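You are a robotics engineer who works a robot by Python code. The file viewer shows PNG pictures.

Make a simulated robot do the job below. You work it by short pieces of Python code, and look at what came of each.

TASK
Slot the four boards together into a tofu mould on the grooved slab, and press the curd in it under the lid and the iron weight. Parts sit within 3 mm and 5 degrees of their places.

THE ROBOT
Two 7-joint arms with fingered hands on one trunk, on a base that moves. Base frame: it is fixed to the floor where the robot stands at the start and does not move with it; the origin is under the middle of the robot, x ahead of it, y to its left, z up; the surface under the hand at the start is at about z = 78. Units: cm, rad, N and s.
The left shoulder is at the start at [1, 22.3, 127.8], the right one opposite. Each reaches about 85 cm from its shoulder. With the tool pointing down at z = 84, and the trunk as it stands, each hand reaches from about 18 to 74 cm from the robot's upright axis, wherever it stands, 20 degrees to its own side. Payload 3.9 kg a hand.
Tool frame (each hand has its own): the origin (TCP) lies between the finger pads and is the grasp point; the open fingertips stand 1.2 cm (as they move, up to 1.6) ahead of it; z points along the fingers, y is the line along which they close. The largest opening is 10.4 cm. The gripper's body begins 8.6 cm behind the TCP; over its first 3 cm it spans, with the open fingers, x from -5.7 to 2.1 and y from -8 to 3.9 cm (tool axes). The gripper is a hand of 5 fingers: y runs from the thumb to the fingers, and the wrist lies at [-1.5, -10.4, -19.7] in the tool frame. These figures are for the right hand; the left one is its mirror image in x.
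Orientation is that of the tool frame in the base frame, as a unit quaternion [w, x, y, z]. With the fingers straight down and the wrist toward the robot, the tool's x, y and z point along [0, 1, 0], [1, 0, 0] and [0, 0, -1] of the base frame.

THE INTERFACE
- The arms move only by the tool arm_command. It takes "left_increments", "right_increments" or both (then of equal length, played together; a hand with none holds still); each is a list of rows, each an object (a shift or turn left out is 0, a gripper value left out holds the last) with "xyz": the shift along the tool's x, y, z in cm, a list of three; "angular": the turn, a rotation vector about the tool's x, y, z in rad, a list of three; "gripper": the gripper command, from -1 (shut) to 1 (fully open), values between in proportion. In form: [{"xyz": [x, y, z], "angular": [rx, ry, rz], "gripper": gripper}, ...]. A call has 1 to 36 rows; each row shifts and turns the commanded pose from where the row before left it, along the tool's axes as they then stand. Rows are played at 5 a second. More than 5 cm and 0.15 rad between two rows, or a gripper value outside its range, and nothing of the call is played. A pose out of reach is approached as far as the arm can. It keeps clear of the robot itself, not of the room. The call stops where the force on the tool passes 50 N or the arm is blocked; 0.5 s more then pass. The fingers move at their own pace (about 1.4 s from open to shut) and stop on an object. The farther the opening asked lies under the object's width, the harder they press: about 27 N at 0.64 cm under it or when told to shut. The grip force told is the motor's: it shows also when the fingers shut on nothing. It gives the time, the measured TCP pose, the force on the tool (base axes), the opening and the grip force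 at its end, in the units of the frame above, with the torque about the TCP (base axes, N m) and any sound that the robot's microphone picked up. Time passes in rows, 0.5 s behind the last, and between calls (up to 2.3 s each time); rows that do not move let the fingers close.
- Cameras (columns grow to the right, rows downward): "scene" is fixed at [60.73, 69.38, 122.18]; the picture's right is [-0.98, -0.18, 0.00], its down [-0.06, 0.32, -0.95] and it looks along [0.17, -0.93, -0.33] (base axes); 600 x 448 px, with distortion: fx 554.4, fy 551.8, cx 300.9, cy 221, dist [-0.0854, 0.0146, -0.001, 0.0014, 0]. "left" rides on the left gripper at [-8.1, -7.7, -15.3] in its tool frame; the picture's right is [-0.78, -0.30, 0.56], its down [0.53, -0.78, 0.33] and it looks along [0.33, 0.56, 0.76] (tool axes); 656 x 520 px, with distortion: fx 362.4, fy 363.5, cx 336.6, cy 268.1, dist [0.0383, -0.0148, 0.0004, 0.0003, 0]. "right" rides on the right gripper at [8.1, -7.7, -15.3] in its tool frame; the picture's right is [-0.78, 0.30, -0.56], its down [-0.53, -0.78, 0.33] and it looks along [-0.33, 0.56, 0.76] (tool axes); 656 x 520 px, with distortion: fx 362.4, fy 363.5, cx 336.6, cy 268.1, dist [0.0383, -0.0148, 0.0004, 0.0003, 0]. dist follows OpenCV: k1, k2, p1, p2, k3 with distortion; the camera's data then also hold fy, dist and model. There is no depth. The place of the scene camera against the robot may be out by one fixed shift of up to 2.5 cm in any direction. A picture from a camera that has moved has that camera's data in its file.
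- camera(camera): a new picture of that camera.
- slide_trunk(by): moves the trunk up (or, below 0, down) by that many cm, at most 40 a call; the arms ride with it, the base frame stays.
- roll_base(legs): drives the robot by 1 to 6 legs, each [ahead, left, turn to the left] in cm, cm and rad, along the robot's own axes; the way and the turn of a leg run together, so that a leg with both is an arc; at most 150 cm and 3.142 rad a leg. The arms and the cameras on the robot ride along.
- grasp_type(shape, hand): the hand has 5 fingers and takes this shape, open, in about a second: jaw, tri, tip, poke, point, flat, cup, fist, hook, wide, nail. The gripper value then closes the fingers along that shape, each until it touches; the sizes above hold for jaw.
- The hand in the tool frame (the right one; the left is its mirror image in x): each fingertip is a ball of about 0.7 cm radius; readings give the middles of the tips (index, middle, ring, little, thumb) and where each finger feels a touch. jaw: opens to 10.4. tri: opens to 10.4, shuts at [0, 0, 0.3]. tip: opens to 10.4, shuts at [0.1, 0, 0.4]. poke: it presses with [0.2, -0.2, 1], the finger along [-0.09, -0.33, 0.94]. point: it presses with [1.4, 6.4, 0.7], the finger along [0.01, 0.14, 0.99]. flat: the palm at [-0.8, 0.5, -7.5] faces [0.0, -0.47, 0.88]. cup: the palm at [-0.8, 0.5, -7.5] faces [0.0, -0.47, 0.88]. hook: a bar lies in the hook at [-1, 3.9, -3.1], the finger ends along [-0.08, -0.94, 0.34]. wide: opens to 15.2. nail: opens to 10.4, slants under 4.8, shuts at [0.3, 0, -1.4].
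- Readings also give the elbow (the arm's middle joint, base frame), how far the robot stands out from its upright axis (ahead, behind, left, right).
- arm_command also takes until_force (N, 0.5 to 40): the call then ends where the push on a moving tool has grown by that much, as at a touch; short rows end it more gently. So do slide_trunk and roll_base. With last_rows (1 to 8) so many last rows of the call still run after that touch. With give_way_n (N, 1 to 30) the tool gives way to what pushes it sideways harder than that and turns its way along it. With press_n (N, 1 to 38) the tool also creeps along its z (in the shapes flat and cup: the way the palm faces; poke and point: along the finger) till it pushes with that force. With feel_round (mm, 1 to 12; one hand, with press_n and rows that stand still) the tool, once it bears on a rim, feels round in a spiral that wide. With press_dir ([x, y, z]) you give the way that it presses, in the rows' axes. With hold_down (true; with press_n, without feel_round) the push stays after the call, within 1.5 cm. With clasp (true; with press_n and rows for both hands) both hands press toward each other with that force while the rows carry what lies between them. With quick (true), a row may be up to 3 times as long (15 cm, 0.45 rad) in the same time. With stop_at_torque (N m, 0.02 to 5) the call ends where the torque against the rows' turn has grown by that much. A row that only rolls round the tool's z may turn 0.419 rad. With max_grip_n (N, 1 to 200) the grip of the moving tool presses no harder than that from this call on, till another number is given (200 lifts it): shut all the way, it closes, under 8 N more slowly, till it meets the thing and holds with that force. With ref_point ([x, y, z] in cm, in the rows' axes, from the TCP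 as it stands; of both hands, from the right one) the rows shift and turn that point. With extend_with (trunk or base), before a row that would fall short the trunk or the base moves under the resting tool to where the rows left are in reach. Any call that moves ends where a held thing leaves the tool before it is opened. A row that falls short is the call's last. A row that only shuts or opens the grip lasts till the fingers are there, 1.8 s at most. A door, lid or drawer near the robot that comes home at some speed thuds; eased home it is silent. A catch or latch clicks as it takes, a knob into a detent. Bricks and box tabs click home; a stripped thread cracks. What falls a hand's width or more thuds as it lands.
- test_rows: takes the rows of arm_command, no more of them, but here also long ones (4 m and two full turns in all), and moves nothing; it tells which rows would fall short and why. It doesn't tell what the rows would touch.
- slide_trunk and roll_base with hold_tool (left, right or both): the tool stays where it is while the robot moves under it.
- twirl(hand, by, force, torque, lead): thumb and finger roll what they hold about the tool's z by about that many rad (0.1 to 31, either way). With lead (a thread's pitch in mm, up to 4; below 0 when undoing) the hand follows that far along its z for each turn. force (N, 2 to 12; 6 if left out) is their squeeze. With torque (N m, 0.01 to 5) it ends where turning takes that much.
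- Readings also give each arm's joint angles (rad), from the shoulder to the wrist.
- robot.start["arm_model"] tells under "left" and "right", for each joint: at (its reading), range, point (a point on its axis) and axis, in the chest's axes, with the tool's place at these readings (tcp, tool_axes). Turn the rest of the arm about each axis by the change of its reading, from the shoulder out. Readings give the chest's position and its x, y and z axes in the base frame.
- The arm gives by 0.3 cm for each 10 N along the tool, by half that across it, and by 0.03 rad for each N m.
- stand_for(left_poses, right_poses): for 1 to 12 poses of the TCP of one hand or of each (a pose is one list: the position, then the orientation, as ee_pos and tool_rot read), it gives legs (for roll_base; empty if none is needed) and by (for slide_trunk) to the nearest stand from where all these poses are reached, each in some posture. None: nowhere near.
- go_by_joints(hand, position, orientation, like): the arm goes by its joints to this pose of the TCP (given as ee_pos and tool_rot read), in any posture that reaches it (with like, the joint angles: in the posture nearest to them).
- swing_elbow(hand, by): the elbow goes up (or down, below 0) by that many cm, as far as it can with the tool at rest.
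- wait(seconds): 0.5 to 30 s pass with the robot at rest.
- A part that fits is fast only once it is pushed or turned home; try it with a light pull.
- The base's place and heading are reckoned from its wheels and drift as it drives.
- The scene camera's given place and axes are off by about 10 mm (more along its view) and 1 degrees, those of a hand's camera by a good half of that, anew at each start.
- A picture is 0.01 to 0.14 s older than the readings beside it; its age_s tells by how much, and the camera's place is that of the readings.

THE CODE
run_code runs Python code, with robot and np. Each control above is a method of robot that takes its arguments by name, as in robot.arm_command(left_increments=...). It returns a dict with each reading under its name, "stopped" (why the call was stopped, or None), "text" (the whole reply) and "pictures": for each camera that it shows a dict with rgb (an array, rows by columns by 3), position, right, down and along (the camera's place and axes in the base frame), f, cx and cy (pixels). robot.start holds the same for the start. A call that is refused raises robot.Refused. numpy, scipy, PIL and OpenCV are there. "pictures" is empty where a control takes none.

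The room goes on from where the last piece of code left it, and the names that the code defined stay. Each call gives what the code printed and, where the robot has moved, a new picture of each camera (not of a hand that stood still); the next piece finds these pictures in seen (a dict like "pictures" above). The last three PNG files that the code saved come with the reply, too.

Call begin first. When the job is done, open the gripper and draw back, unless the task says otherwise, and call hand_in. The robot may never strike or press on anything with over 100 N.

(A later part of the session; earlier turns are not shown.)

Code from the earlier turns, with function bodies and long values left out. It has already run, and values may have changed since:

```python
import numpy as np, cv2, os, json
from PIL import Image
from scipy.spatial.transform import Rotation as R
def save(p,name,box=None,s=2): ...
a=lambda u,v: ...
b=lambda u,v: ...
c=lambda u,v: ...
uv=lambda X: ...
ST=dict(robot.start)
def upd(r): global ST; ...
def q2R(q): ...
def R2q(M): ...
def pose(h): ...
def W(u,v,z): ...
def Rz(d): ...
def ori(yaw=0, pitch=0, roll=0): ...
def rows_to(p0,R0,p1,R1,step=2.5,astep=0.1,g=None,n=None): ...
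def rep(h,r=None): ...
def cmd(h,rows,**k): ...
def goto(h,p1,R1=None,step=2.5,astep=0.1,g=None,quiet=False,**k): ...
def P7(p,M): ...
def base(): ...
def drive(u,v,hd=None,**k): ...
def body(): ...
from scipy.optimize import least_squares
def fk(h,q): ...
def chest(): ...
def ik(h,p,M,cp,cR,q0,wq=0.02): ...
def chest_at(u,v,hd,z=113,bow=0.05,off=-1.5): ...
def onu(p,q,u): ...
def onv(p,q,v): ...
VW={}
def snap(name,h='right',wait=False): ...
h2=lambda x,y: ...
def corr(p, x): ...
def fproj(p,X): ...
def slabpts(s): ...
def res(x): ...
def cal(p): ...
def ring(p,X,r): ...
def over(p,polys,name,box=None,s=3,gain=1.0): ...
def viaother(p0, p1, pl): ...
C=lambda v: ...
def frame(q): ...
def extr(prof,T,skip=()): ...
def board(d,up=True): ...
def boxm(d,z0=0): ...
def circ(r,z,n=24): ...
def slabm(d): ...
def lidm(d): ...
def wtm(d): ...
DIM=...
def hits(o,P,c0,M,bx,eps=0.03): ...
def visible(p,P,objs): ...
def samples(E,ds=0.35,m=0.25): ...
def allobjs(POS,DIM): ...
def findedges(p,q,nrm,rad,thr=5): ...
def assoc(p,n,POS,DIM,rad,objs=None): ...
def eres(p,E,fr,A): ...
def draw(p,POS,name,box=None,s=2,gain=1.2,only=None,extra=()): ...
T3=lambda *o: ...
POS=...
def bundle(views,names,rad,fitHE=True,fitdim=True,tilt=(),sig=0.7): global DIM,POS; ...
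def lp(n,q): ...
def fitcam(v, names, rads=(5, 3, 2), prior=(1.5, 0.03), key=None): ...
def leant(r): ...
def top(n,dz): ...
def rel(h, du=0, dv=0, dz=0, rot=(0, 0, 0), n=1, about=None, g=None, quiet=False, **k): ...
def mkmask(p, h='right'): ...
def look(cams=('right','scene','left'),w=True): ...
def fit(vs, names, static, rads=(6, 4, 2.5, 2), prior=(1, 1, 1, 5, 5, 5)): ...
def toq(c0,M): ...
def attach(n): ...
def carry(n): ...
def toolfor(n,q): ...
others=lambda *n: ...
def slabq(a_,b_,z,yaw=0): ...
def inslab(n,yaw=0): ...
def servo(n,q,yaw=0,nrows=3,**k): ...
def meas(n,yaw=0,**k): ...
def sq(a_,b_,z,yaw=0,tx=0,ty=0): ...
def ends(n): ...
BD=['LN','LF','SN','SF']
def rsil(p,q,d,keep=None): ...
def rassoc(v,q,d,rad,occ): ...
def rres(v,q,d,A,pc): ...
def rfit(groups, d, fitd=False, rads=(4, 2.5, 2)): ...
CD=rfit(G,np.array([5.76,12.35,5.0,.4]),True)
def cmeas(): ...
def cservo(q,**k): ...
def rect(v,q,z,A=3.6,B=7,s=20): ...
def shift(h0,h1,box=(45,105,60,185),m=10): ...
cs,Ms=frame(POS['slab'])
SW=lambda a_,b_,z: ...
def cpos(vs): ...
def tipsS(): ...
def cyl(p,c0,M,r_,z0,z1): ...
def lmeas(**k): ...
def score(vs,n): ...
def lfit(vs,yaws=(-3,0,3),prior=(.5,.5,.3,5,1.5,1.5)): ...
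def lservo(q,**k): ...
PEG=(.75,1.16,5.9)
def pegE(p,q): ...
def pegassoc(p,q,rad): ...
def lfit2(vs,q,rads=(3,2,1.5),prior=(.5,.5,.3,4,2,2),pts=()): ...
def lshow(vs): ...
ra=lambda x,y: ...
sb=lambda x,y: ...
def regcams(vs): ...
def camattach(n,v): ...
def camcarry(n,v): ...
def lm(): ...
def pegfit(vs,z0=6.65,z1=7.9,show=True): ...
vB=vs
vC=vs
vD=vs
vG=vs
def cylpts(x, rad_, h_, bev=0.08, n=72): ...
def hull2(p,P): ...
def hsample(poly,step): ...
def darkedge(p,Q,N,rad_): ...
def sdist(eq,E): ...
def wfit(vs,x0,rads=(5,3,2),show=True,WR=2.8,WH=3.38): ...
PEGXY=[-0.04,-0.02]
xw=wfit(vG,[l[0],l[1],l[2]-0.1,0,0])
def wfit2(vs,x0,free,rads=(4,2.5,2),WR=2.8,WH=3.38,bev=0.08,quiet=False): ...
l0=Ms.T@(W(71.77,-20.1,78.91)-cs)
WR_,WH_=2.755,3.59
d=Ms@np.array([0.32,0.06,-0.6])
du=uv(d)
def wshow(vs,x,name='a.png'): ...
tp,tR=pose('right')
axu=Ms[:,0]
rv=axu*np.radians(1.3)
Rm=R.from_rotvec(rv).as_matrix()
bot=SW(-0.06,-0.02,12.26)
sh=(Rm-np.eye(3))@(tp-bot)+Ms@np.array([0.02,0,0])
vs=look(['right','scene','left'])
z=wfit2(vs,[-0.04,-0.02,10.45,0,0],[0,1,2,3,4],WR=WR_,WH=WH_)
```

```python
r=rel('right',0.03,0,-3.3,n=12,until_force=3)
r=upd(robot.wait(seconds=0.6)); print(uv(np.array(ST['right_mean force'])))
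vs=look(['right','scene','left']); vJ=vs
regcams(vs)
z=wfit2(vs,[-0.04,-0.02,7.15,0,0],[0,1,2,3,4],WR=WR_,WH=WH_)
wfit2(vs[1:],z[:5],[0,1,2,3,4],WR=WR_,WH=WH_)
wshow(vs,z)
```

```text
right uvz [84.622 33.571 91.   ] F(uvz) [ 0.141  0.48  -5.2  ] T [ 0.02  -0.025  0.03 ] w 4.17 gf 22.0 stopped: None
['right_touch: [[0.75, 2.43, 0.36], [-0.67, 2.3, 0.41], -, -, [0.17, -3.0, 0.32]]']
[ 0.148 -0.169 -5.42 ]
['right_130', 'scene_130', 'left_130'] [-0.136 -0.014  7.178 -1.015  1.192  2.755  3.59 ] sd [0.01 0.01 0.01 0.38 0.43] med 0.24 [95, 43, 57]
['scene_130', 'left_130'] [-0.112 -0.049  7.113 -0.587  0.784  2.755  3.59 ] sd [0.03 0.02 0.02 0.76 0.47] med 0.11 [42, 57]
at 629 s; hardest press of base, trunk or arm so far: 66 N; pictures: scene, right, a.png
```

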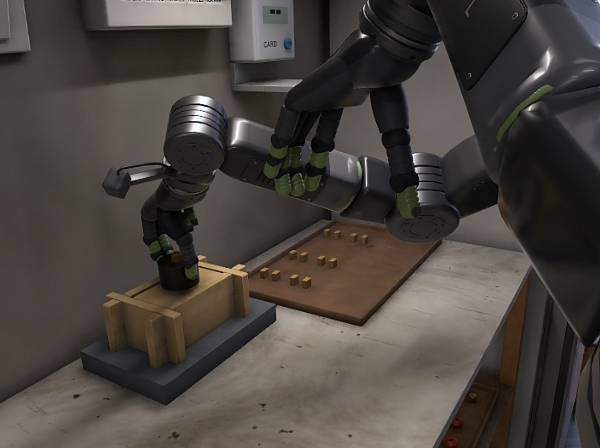

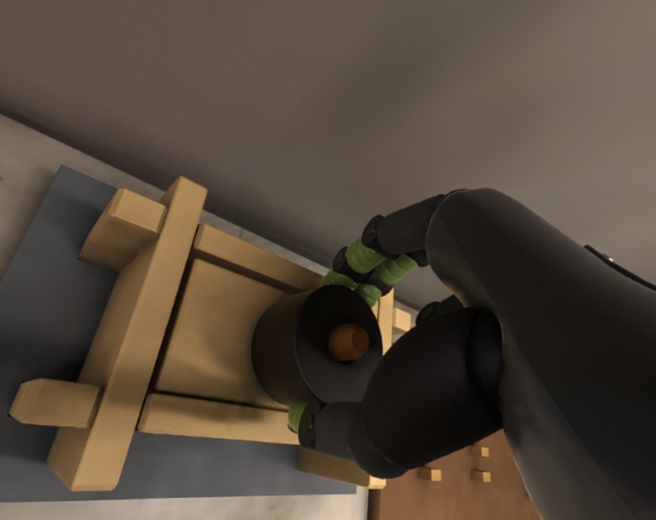

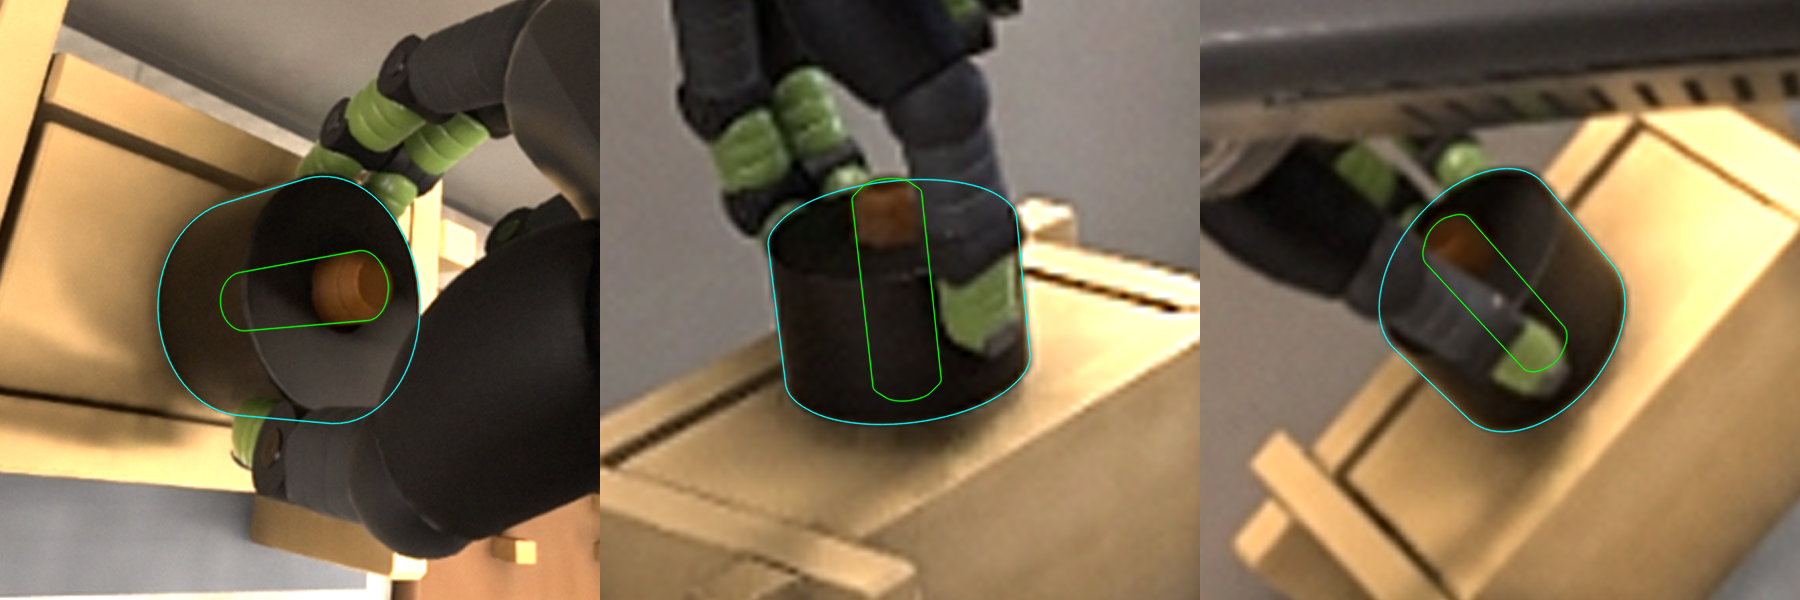

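```python
r=rel('right',0.07,0.01,-0.3,n=3,until_force=4,quiet=True)
tot=0.3
for i in range(7):
    r=upd(robot.wait(seconds=0.6)); F=uv(np.array(ST['right_mean force'])); print(round(tot,2),np.round(uv(pose('right')[0]),2),np.round(F,2))
    if F[2]>-1.2: break
    r=rel('right',0,0,-0.14,n=2,quiet=True); tot+=0.14
vs=look(['right','scene','left']); vK=vs
regcams(vs)
z=wfit2(vs,[-0.04,-0.02,6.6,0,0],[0,1,2,3,4],WR=WR_,WH=WH_)
wfit2(vs[1:],z[:5],[0,1,2,3,4],WR=WR_,WH=WH_)
wshow(vs,z)
print(ST.get('right_touch'))
```

```text
0.3 [84.71 33.51 90.65] [ 0.15 -0.23 -5.35]
0.44 [84.8  33.57 90.49] [-0.25 -0.32 -2.9 ]
0.58 [84.81 33.59 90.48] [-0.59 -0.85 -1.34]
0.72 [84.76 33.57 90.46] [ 1.08 -0.24  1.09]
['right_131', 'scene_131', 'left_131'] [-0.032 -0.033  6.83  -1.255  0.636  2.755  3.59 ] sd [0.01 0.01 0.01 0.36 0.38] med 0.23 [104, 47, 56]
['scene_131', 'left_131'] [-0.02  -0.072  6.76  -0.433  0.417  2.755  3.59 ] sd [0.03 0.02 0.02 0.64 0.44] med 0.11 [44, 57]
[[0.81, 2.36, 0.43], [-0.75, 2.29, 0.31], None, None, [0.09, -3.05, 0.3]]
at 634 s; hardest press of base, trunk or arm so far: 66 N; pictures: scene, right, a.png
```

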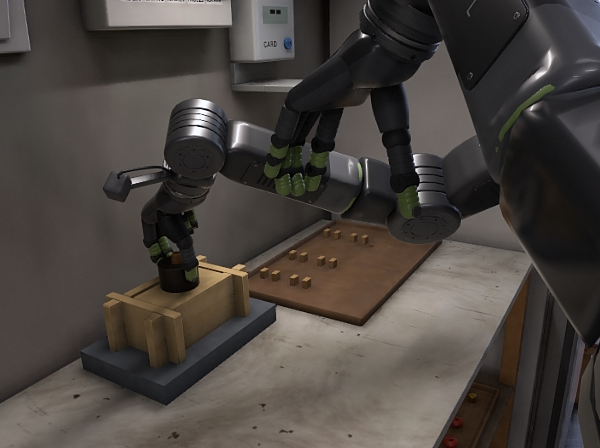

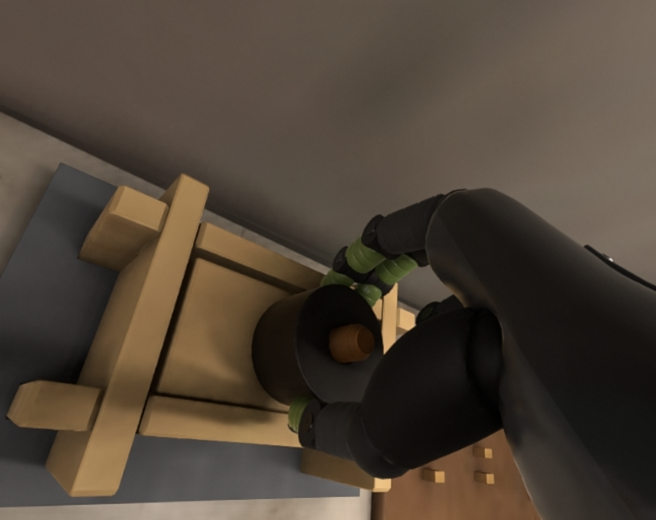

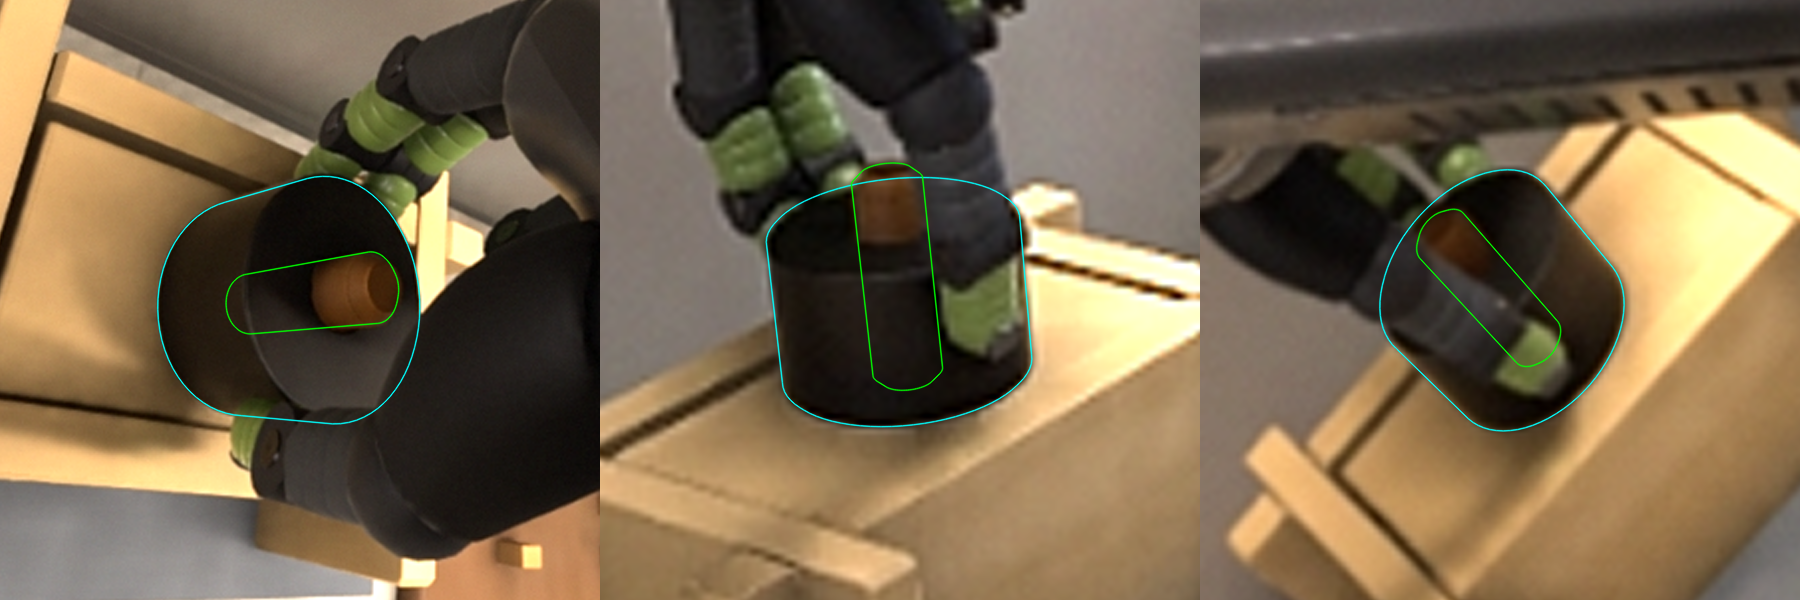

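```python
r=cmd('right',[{'gripper':g_} for g_ in (-0.2,-0.1,0.0,0.1,0.2,0.3,0.4,0.5,0.5,0.5)])
print(ST['right_fingertips'],r.get('right_touch'),ST['right_grip_width'],uv(np.array(ST['right_force'])))
print([l for l in r['text'].split('\n') if 'sound' in l or 'heard' in l or 'stop' in l])
r=rel('right',0,0,6.5,n=8,until_force=5)
vs=look(['right','scene','left']); vL=vs
regcams(vs)
z=wfit2(vs,[-0.04,-0.02,6.7,0,0],[0,1,2,3,4],WR=WR_,WH=WH_)
wfit2(vs[1:],z[:5],[0,1,2,3,4],WR=WR_,WH=WH_)
wshow(vs,z)
```

```text
[[0.9, 4.53, 0.39], [-0.89, 4.63, 0.49], [-2.53, -0.71, -5.57], [-3.61, -0.74, -6.25], [0.01, -4.67, 0.26]] None 7.83 [-0.562 -0.21  -0.5  ]
['stops so far: 2']
right uvz [84.654 33.572 96.68 ] F(uvz) [-0.55   0.328 -0.2  ] T [0.019 0.007 0.01 ] w 7.83 gf 0.0 stopped: None
['right_132', 'scene_132', 'left_132'] [-0.037 -0.008  6.803  0.369 -0.888  2.755  3.59 ] sd [0.01 0.01 0.01 0.19 0.33] med 0.19 [141, 65, 63]
['scene_132', 'left_132'] [-0.005 -0.062  6.759 -0.174  0.309  2.755  3.59 ] sd [0.02 0.01 0.01 0.37 0.32] med 0.1 [67, 65]
at 641 s; hardest press of base, trunk or arm so far: 66 N; pictures: scene, right, a.png
```

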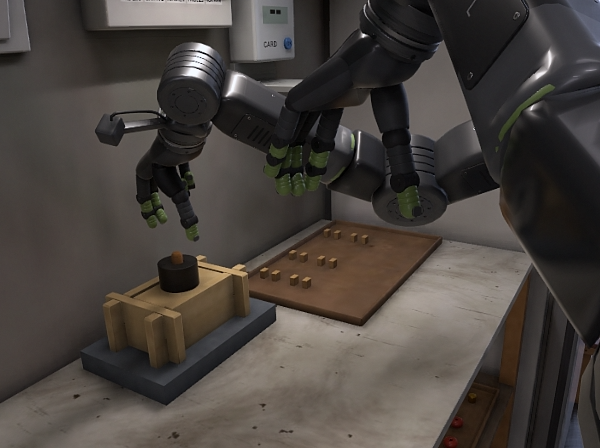

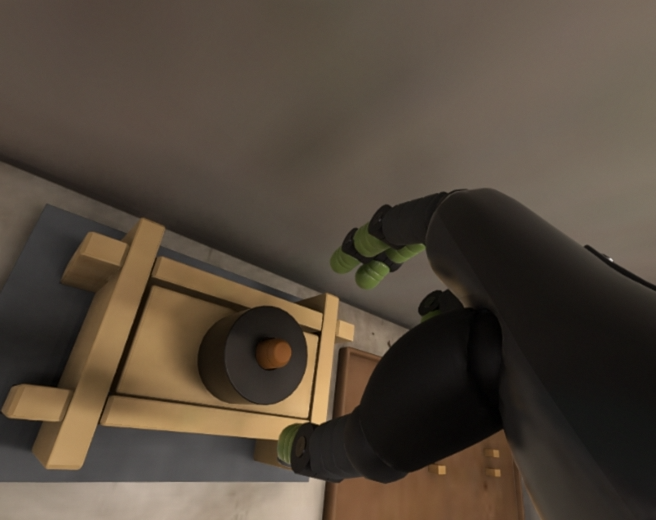

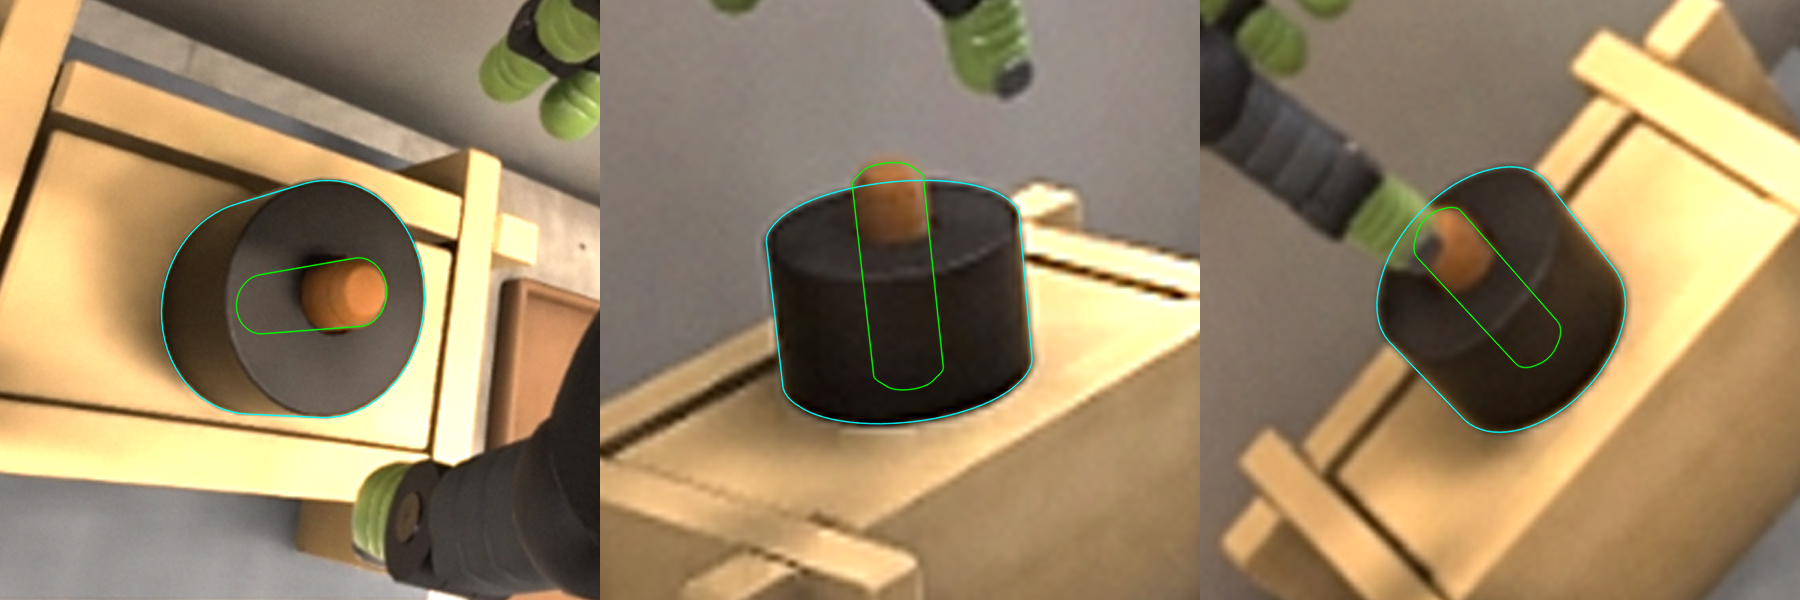

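```python
print(DIM); print(BD)
r=goto('right',W(85.0,25.0,97.0),ori(-30,-5),step=1.5,until_force=6); print(leant(r))
vs=look(['right','scene','left']); vM=vs
regcams(vs)
z=wfit2(vs,[-0.04,-0.02,6.75,0,0],[0,1,2,3,4],WR=WR_,WH=WH_)
p=C(vs[0]); px=fproj(p,SW(0,0,7))[0]; print(px)
save(p,'a.png',(0,230,330,520),3)
p=C(vs[1]); save(p,'b.png',(70,230,290,415),4)
```

```text
{'long': array([19.866,  7.575,  1.394,  7.19 ,  1.589,  3.552]), 'short': array([12.826,  6.831,  1.397,  3.879,  1.543,  3.55 ]), 'slab': array([15.922, 24.925,  2.893,  7.77 ,  1.541, 20.168,  0.751]), 'curd': array([ 5.574, 12.15 ,  4.842]), 'lid': array([ 5.923, 12.521,  1.156,  0.8  ,  4.8  ]), 'wt': array([2.798, 3.38 , 0.905])}
['LN', 'LF', 'SN', 'SF']
right uvz [84.94  25.011 96.94 ] F(uvz) [0.773 0.503 0.6  ] T [ 0.007 -0.019  0.03 ] w 7.83 gf 0.0 stopped: None
  err [-0.06   0.011 -0.06 ] ang [0.165 0.205 0.165]
[]
['right_133', 'scene_133', 'left_133'] [-0.043 -0.037  6.799  0.479 -0.016  2.755  3.59 ] sd [0.02 0.02 0.01 0.39 0.3 ] med 0.25 [176, 64, 67]
[108.899 373.83 ]
at 646 s; hardest press of base, trunk or arm so far: 66 N; pictures: scene, right, a.png, b.png
```

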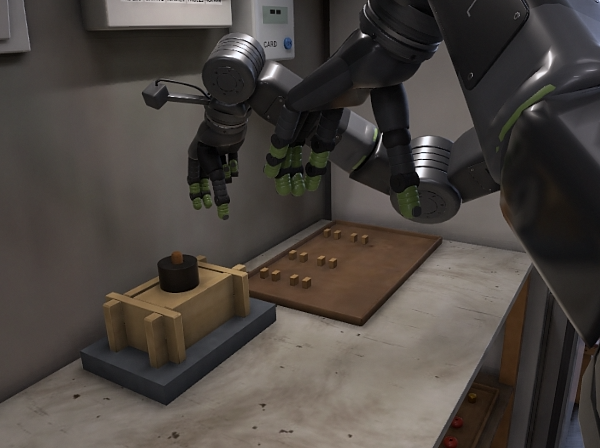

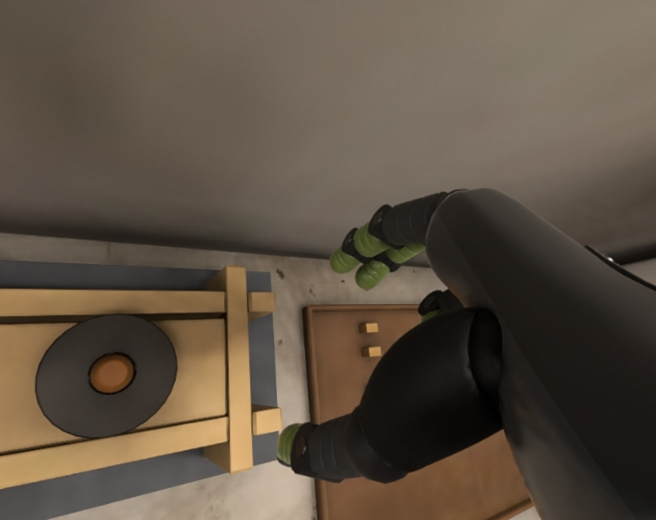

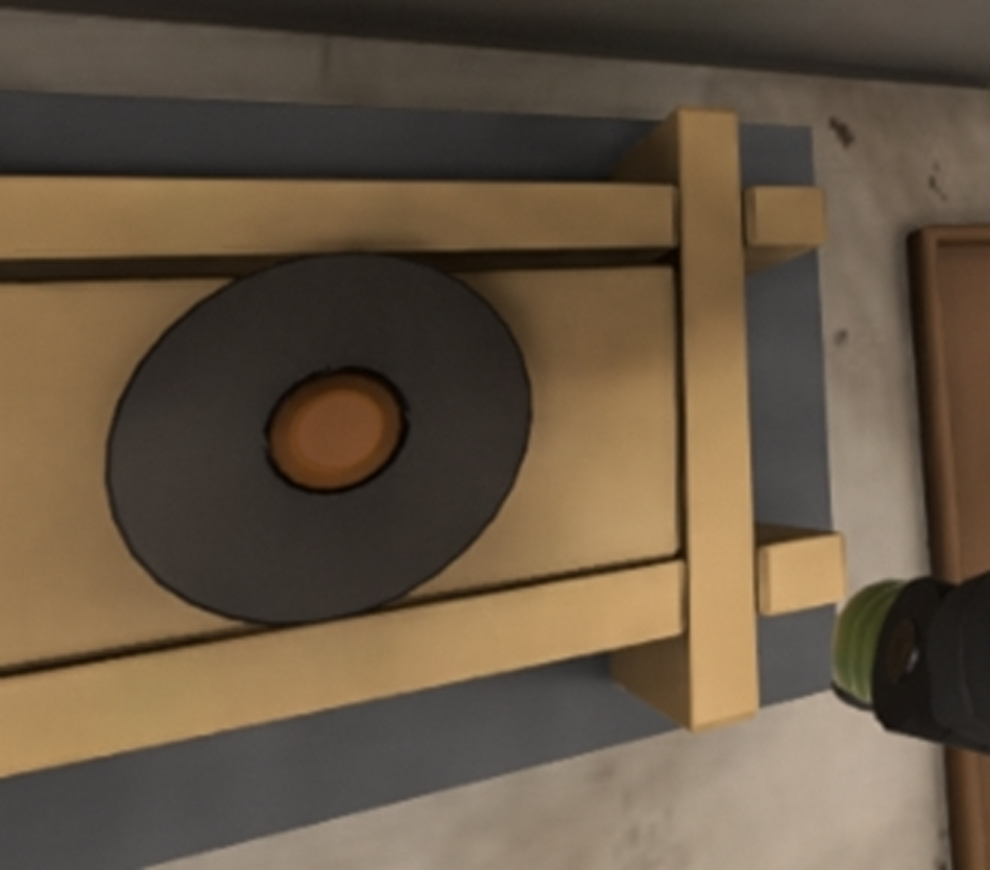

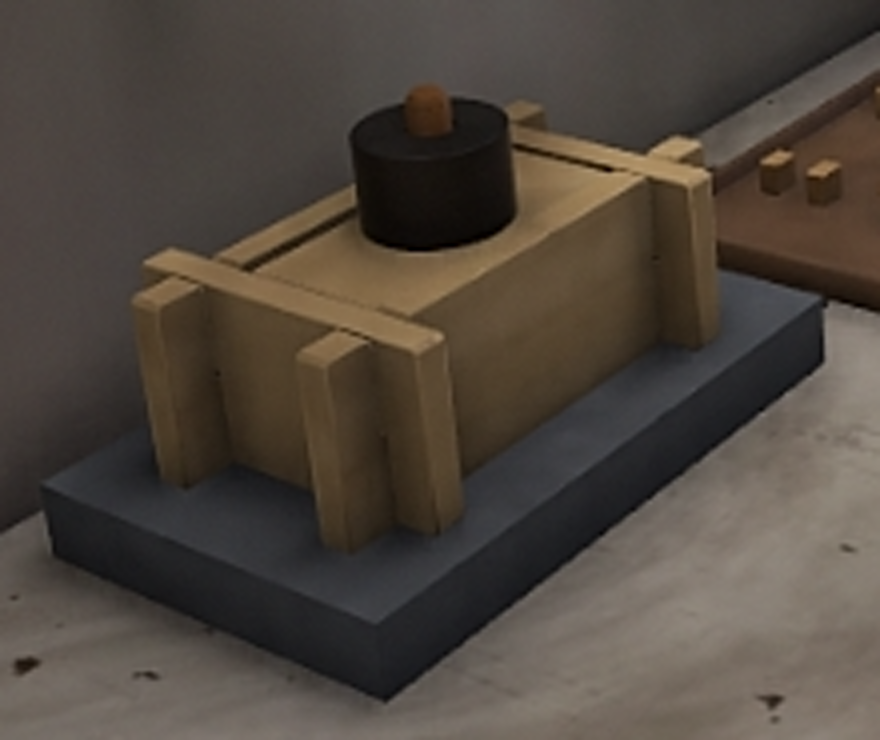

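```python
print('CD',CD, 'PEG',PEG)
for n in ['curd','lid']:
    c0_,M_=frame(POS[n]); print(n,np.round(Ms.T@(c0_-cs),2),np.round(POS[n],2))
saveP={k:v.copy() for k,v in POS.items()}
c0_=SW(z[0],z[1],z[2]); POS['wt'][:3]=uv(c0_); POS['wt'][3:]=0
for n in BD:
    c0_,M_=frame(POS[n]); print('before',n,np.round(Ms.T@(c0_-cs),2),np.round(POS[n][3:],2))
st=[o for o in POS if o not in BD and o!='curd']
print(st)
try:
    fit(list(vL)+list(vM),BD,['slab','lid','wt'],rads=(2.5,2,2))
except Exception as e:
    import traceback; traceback.print_exc()
for n in BD:
    c0_,M_=frame(POS[n]); print('after',n,np.round(Ms.T@(c0_-cs),2),np.round(POS[n][3:],2))
draw(C(vM[1]),POS,'a.png',(70,230,290,415),4,gain=1.5,only=BD+['slab','lid'])
draw(C(vL[0]),POS,'b.png',(0,180,380,500),3,gain=1.3,only=BD+['slab','lid'])
```

```text
CD [ 5.677 12.27   5.277  0.615] PEG (0.75, 1.16, 5.9)
curd [ 0.02 -0.03  0.05] [84.46 33.79 81.2   0.73 -0.03 -0.38]
lid [0.05 0.03 5.35] [84.49 33.84 86.5   1.07  0.    0.  ]
before LN [-3.89  0.1  -0.67] [1.   0.05 0.14]
before LF [ 3.97  0.08 -0.68] [ 1.14  0.07 -0.13]
before SN [0.02 7.3  0.09] [91.22  0.05 -0.03]
before SF [ 0.02 -7.08  0.06] [91.32 -0.1   0.05]
['slab', 'lid', 'wt']
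LN [80.52  33.814 80.419  0.913 -0.065  0.801] sd [0.018 0.014 0.011 0.048 0.094 0.143] {'right': (87, 0.22), 'scene': (121, 0.17), 'left': (133, 0.21)}
LF [88.351 34.008 80.427  1.207  0.238  0.734] sd [0.033 0.013 0.015 0.062 0.102 0.26 ] {'right': (90, 0.19), 'scene': (85, 0.15), 'left': (101, 0.16)}
SN [84.368 41.124 81.208 91.221 -0.12  -0.107] sd [0.012 0.01  0.013 0.057 0.138 0.097] {'right': (138, 0.29), 'scene': (141, 0.2), 'left': (147, 0.17)}
SF [84.605 26.763 81.198 91.335  0.257 -0.2  ] sd [0.013 0.02  0.017 0.102 0.176 0.176] {'right': (99, 0.25), 'scene': (94, 0.21), 'left': (121, 0.26)}
after LN [-3.92  0.07 -0.73] [ 0.91 -0.06  0.8 ]
after LF [ 3.91  0.12 -0.72] [1.21 0.24 0.73]
after SN [0.06 7.31 0.06] [91.22 -0.12 -0.11]
after SF [ 0.03 -7.05  0.05] [91.33  0.26 -0.2 ]
at 646 s; hardest press of base, trunk or arm so far: 66 N; pictures: a.png, b.png
```

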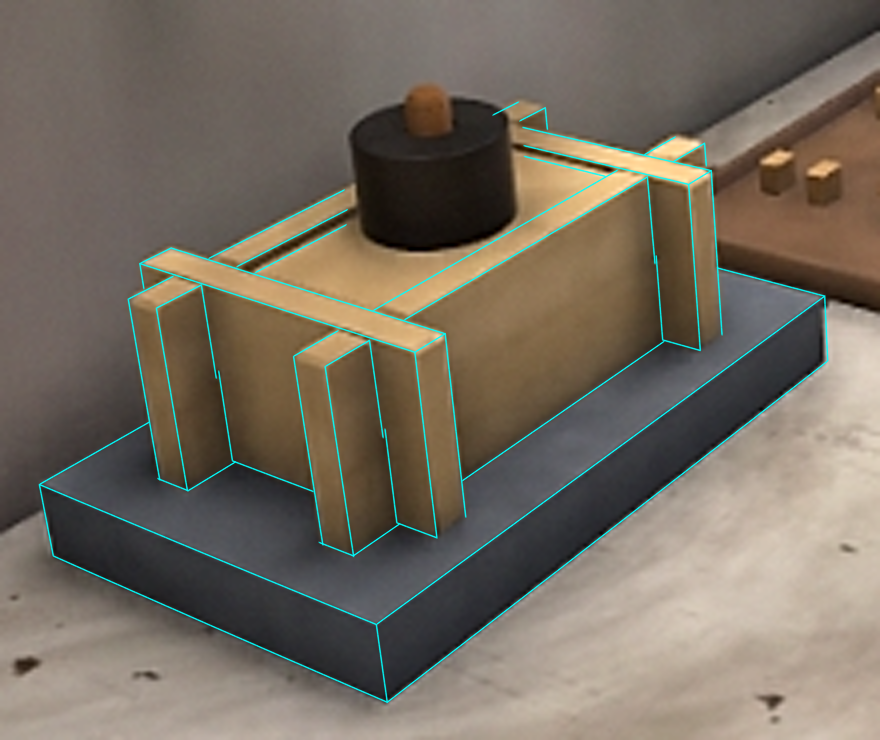

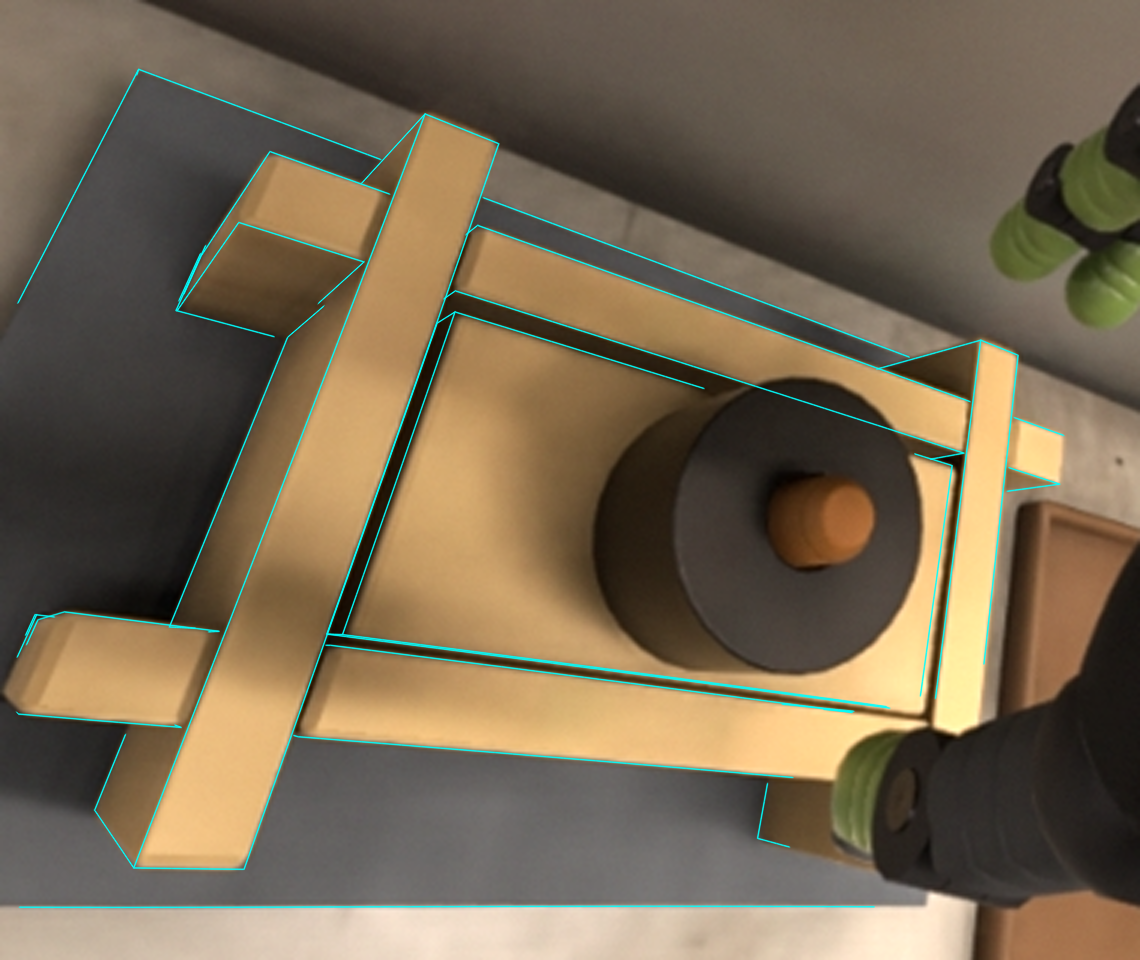

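```python
try:
    fit(list(vL)+list(vM),['lid'],BD+['slab','wt'],rads=(2.5,2,1.5),prior=(1,1,1,5,2,2))
    c0_,M_=frame(POS['lid']); print('lid',np.round(Ms.T@(c0_-cs),2),np.round(POS['lid'][3:],2))
except Exception as e: print(e)
r=goto('right',W(76,20,99),ori(-10),step=1.8,until_force=8); print(leant(r))
r=goto('right',W(62,14,100),ori(0),step=2.0,until_force=8,g=1.0); print(leant(r)); body()
r=upd(robot.wait(seconds=8)); print([l for l in r['text'].split('\n') if 'sound' in l or 'hardest' in l or 'width' in l])
vs=look(['right','scene','left']); vN=vs
regcams(vs)
z=wfit2(vs[1:],[-0.04,-0.02,6.75,0,0],[0,1,2,3,4],WR=WR_,WH=WH_)
save(C(vs[1]),'a.png',(70,230,290,415),4)
Image.fromarray(VW[vs[2]]['rgb']).save('b.png')
```

```text
lid [84.438 33.802 86.59   0.836 -0.133 -0.655] sd [0.005 0.008 0.014 0.055 0.106 0.306] {'right': (65, 0.21), 'scene': (32, 0.16), 'left': (49, 0.14)}
lid [-0.01 -0.01  5.44] [ 0.84 -0.13 -0.65]
right uvz [76.01  19.942 99.02 ] F(uvz) [ 0.386 -0.176 -0.5  ] T [ 0.004 -0.009  0.01 ] w 7.83 gf 0.0 stopped: None
  err [ 0.01  -0.058  0.02 ] ang [-0.085 -0.313  0.089]
[]
right uvz [ 62.096  13.982 100.18 ] F(uvz) [-0.889  0.095 -0.4  ] T [ 0.007 -0.019  0.   ] w 9.77 gf 0.0 stopped: None
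  err [ 0.096 -0.018  0.18 ] ang [ 0.217  0.29  -0.436]
[]
elbows L [ 25.969  68.289 112.23 ] R [ 40.159  -8.355 102.24 ] chest [  9.789  31.642 117.5  ] [ 0.941  0.335 -0.038] trunk [-29.0, 10.2] out [45.9, 37.3, 28.0, 58.0]
['left_grip_width: 10.37', 'right_grip_width: 9.77', 'hardest press of base, trunk or arm so far: 66 N']
['scene_134', 'left_134'] [ 0.004 -0.06   6.752 -0.265  0.421  2.755  3.59 ] sd [0.02 0.01 0.01 0.37 0.33] med 0.08 [63, 67]
at 669 s; hardest press of base, trunk or arm so far: 66 N; pictures: scene, right, a.png, b.png
```

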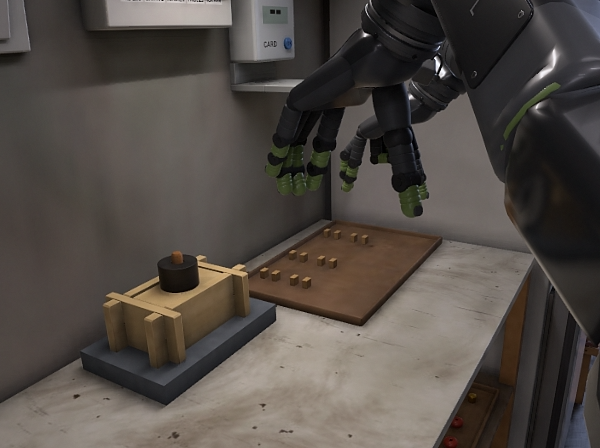

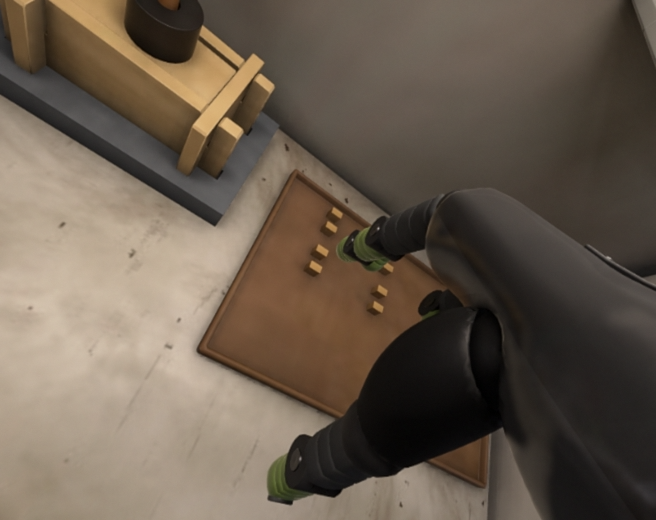

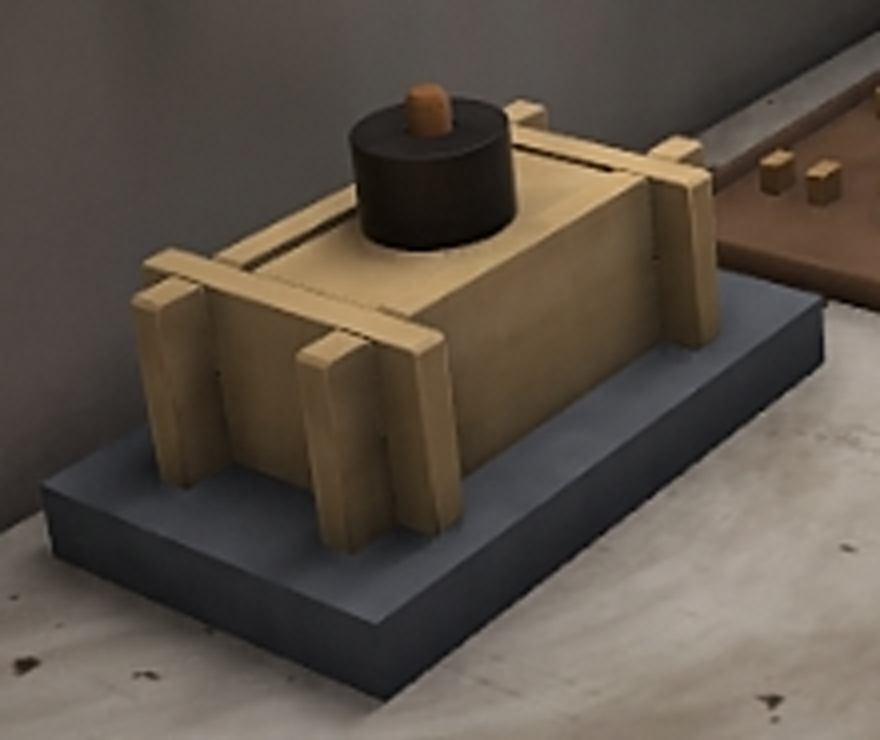

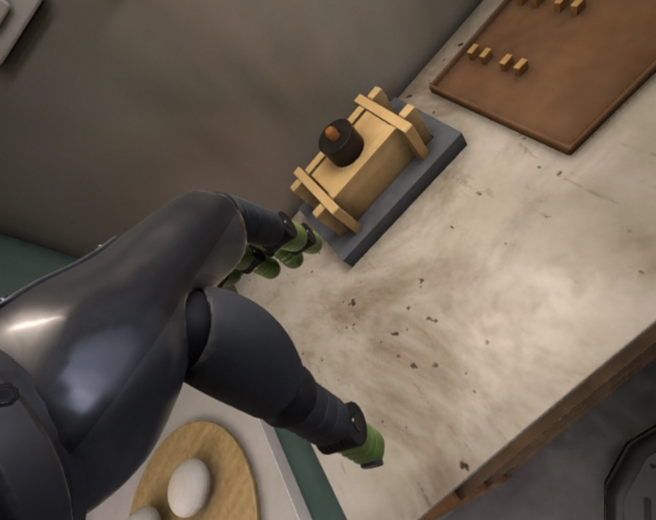

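Request:
hand_in()

```text
Handed in.
```

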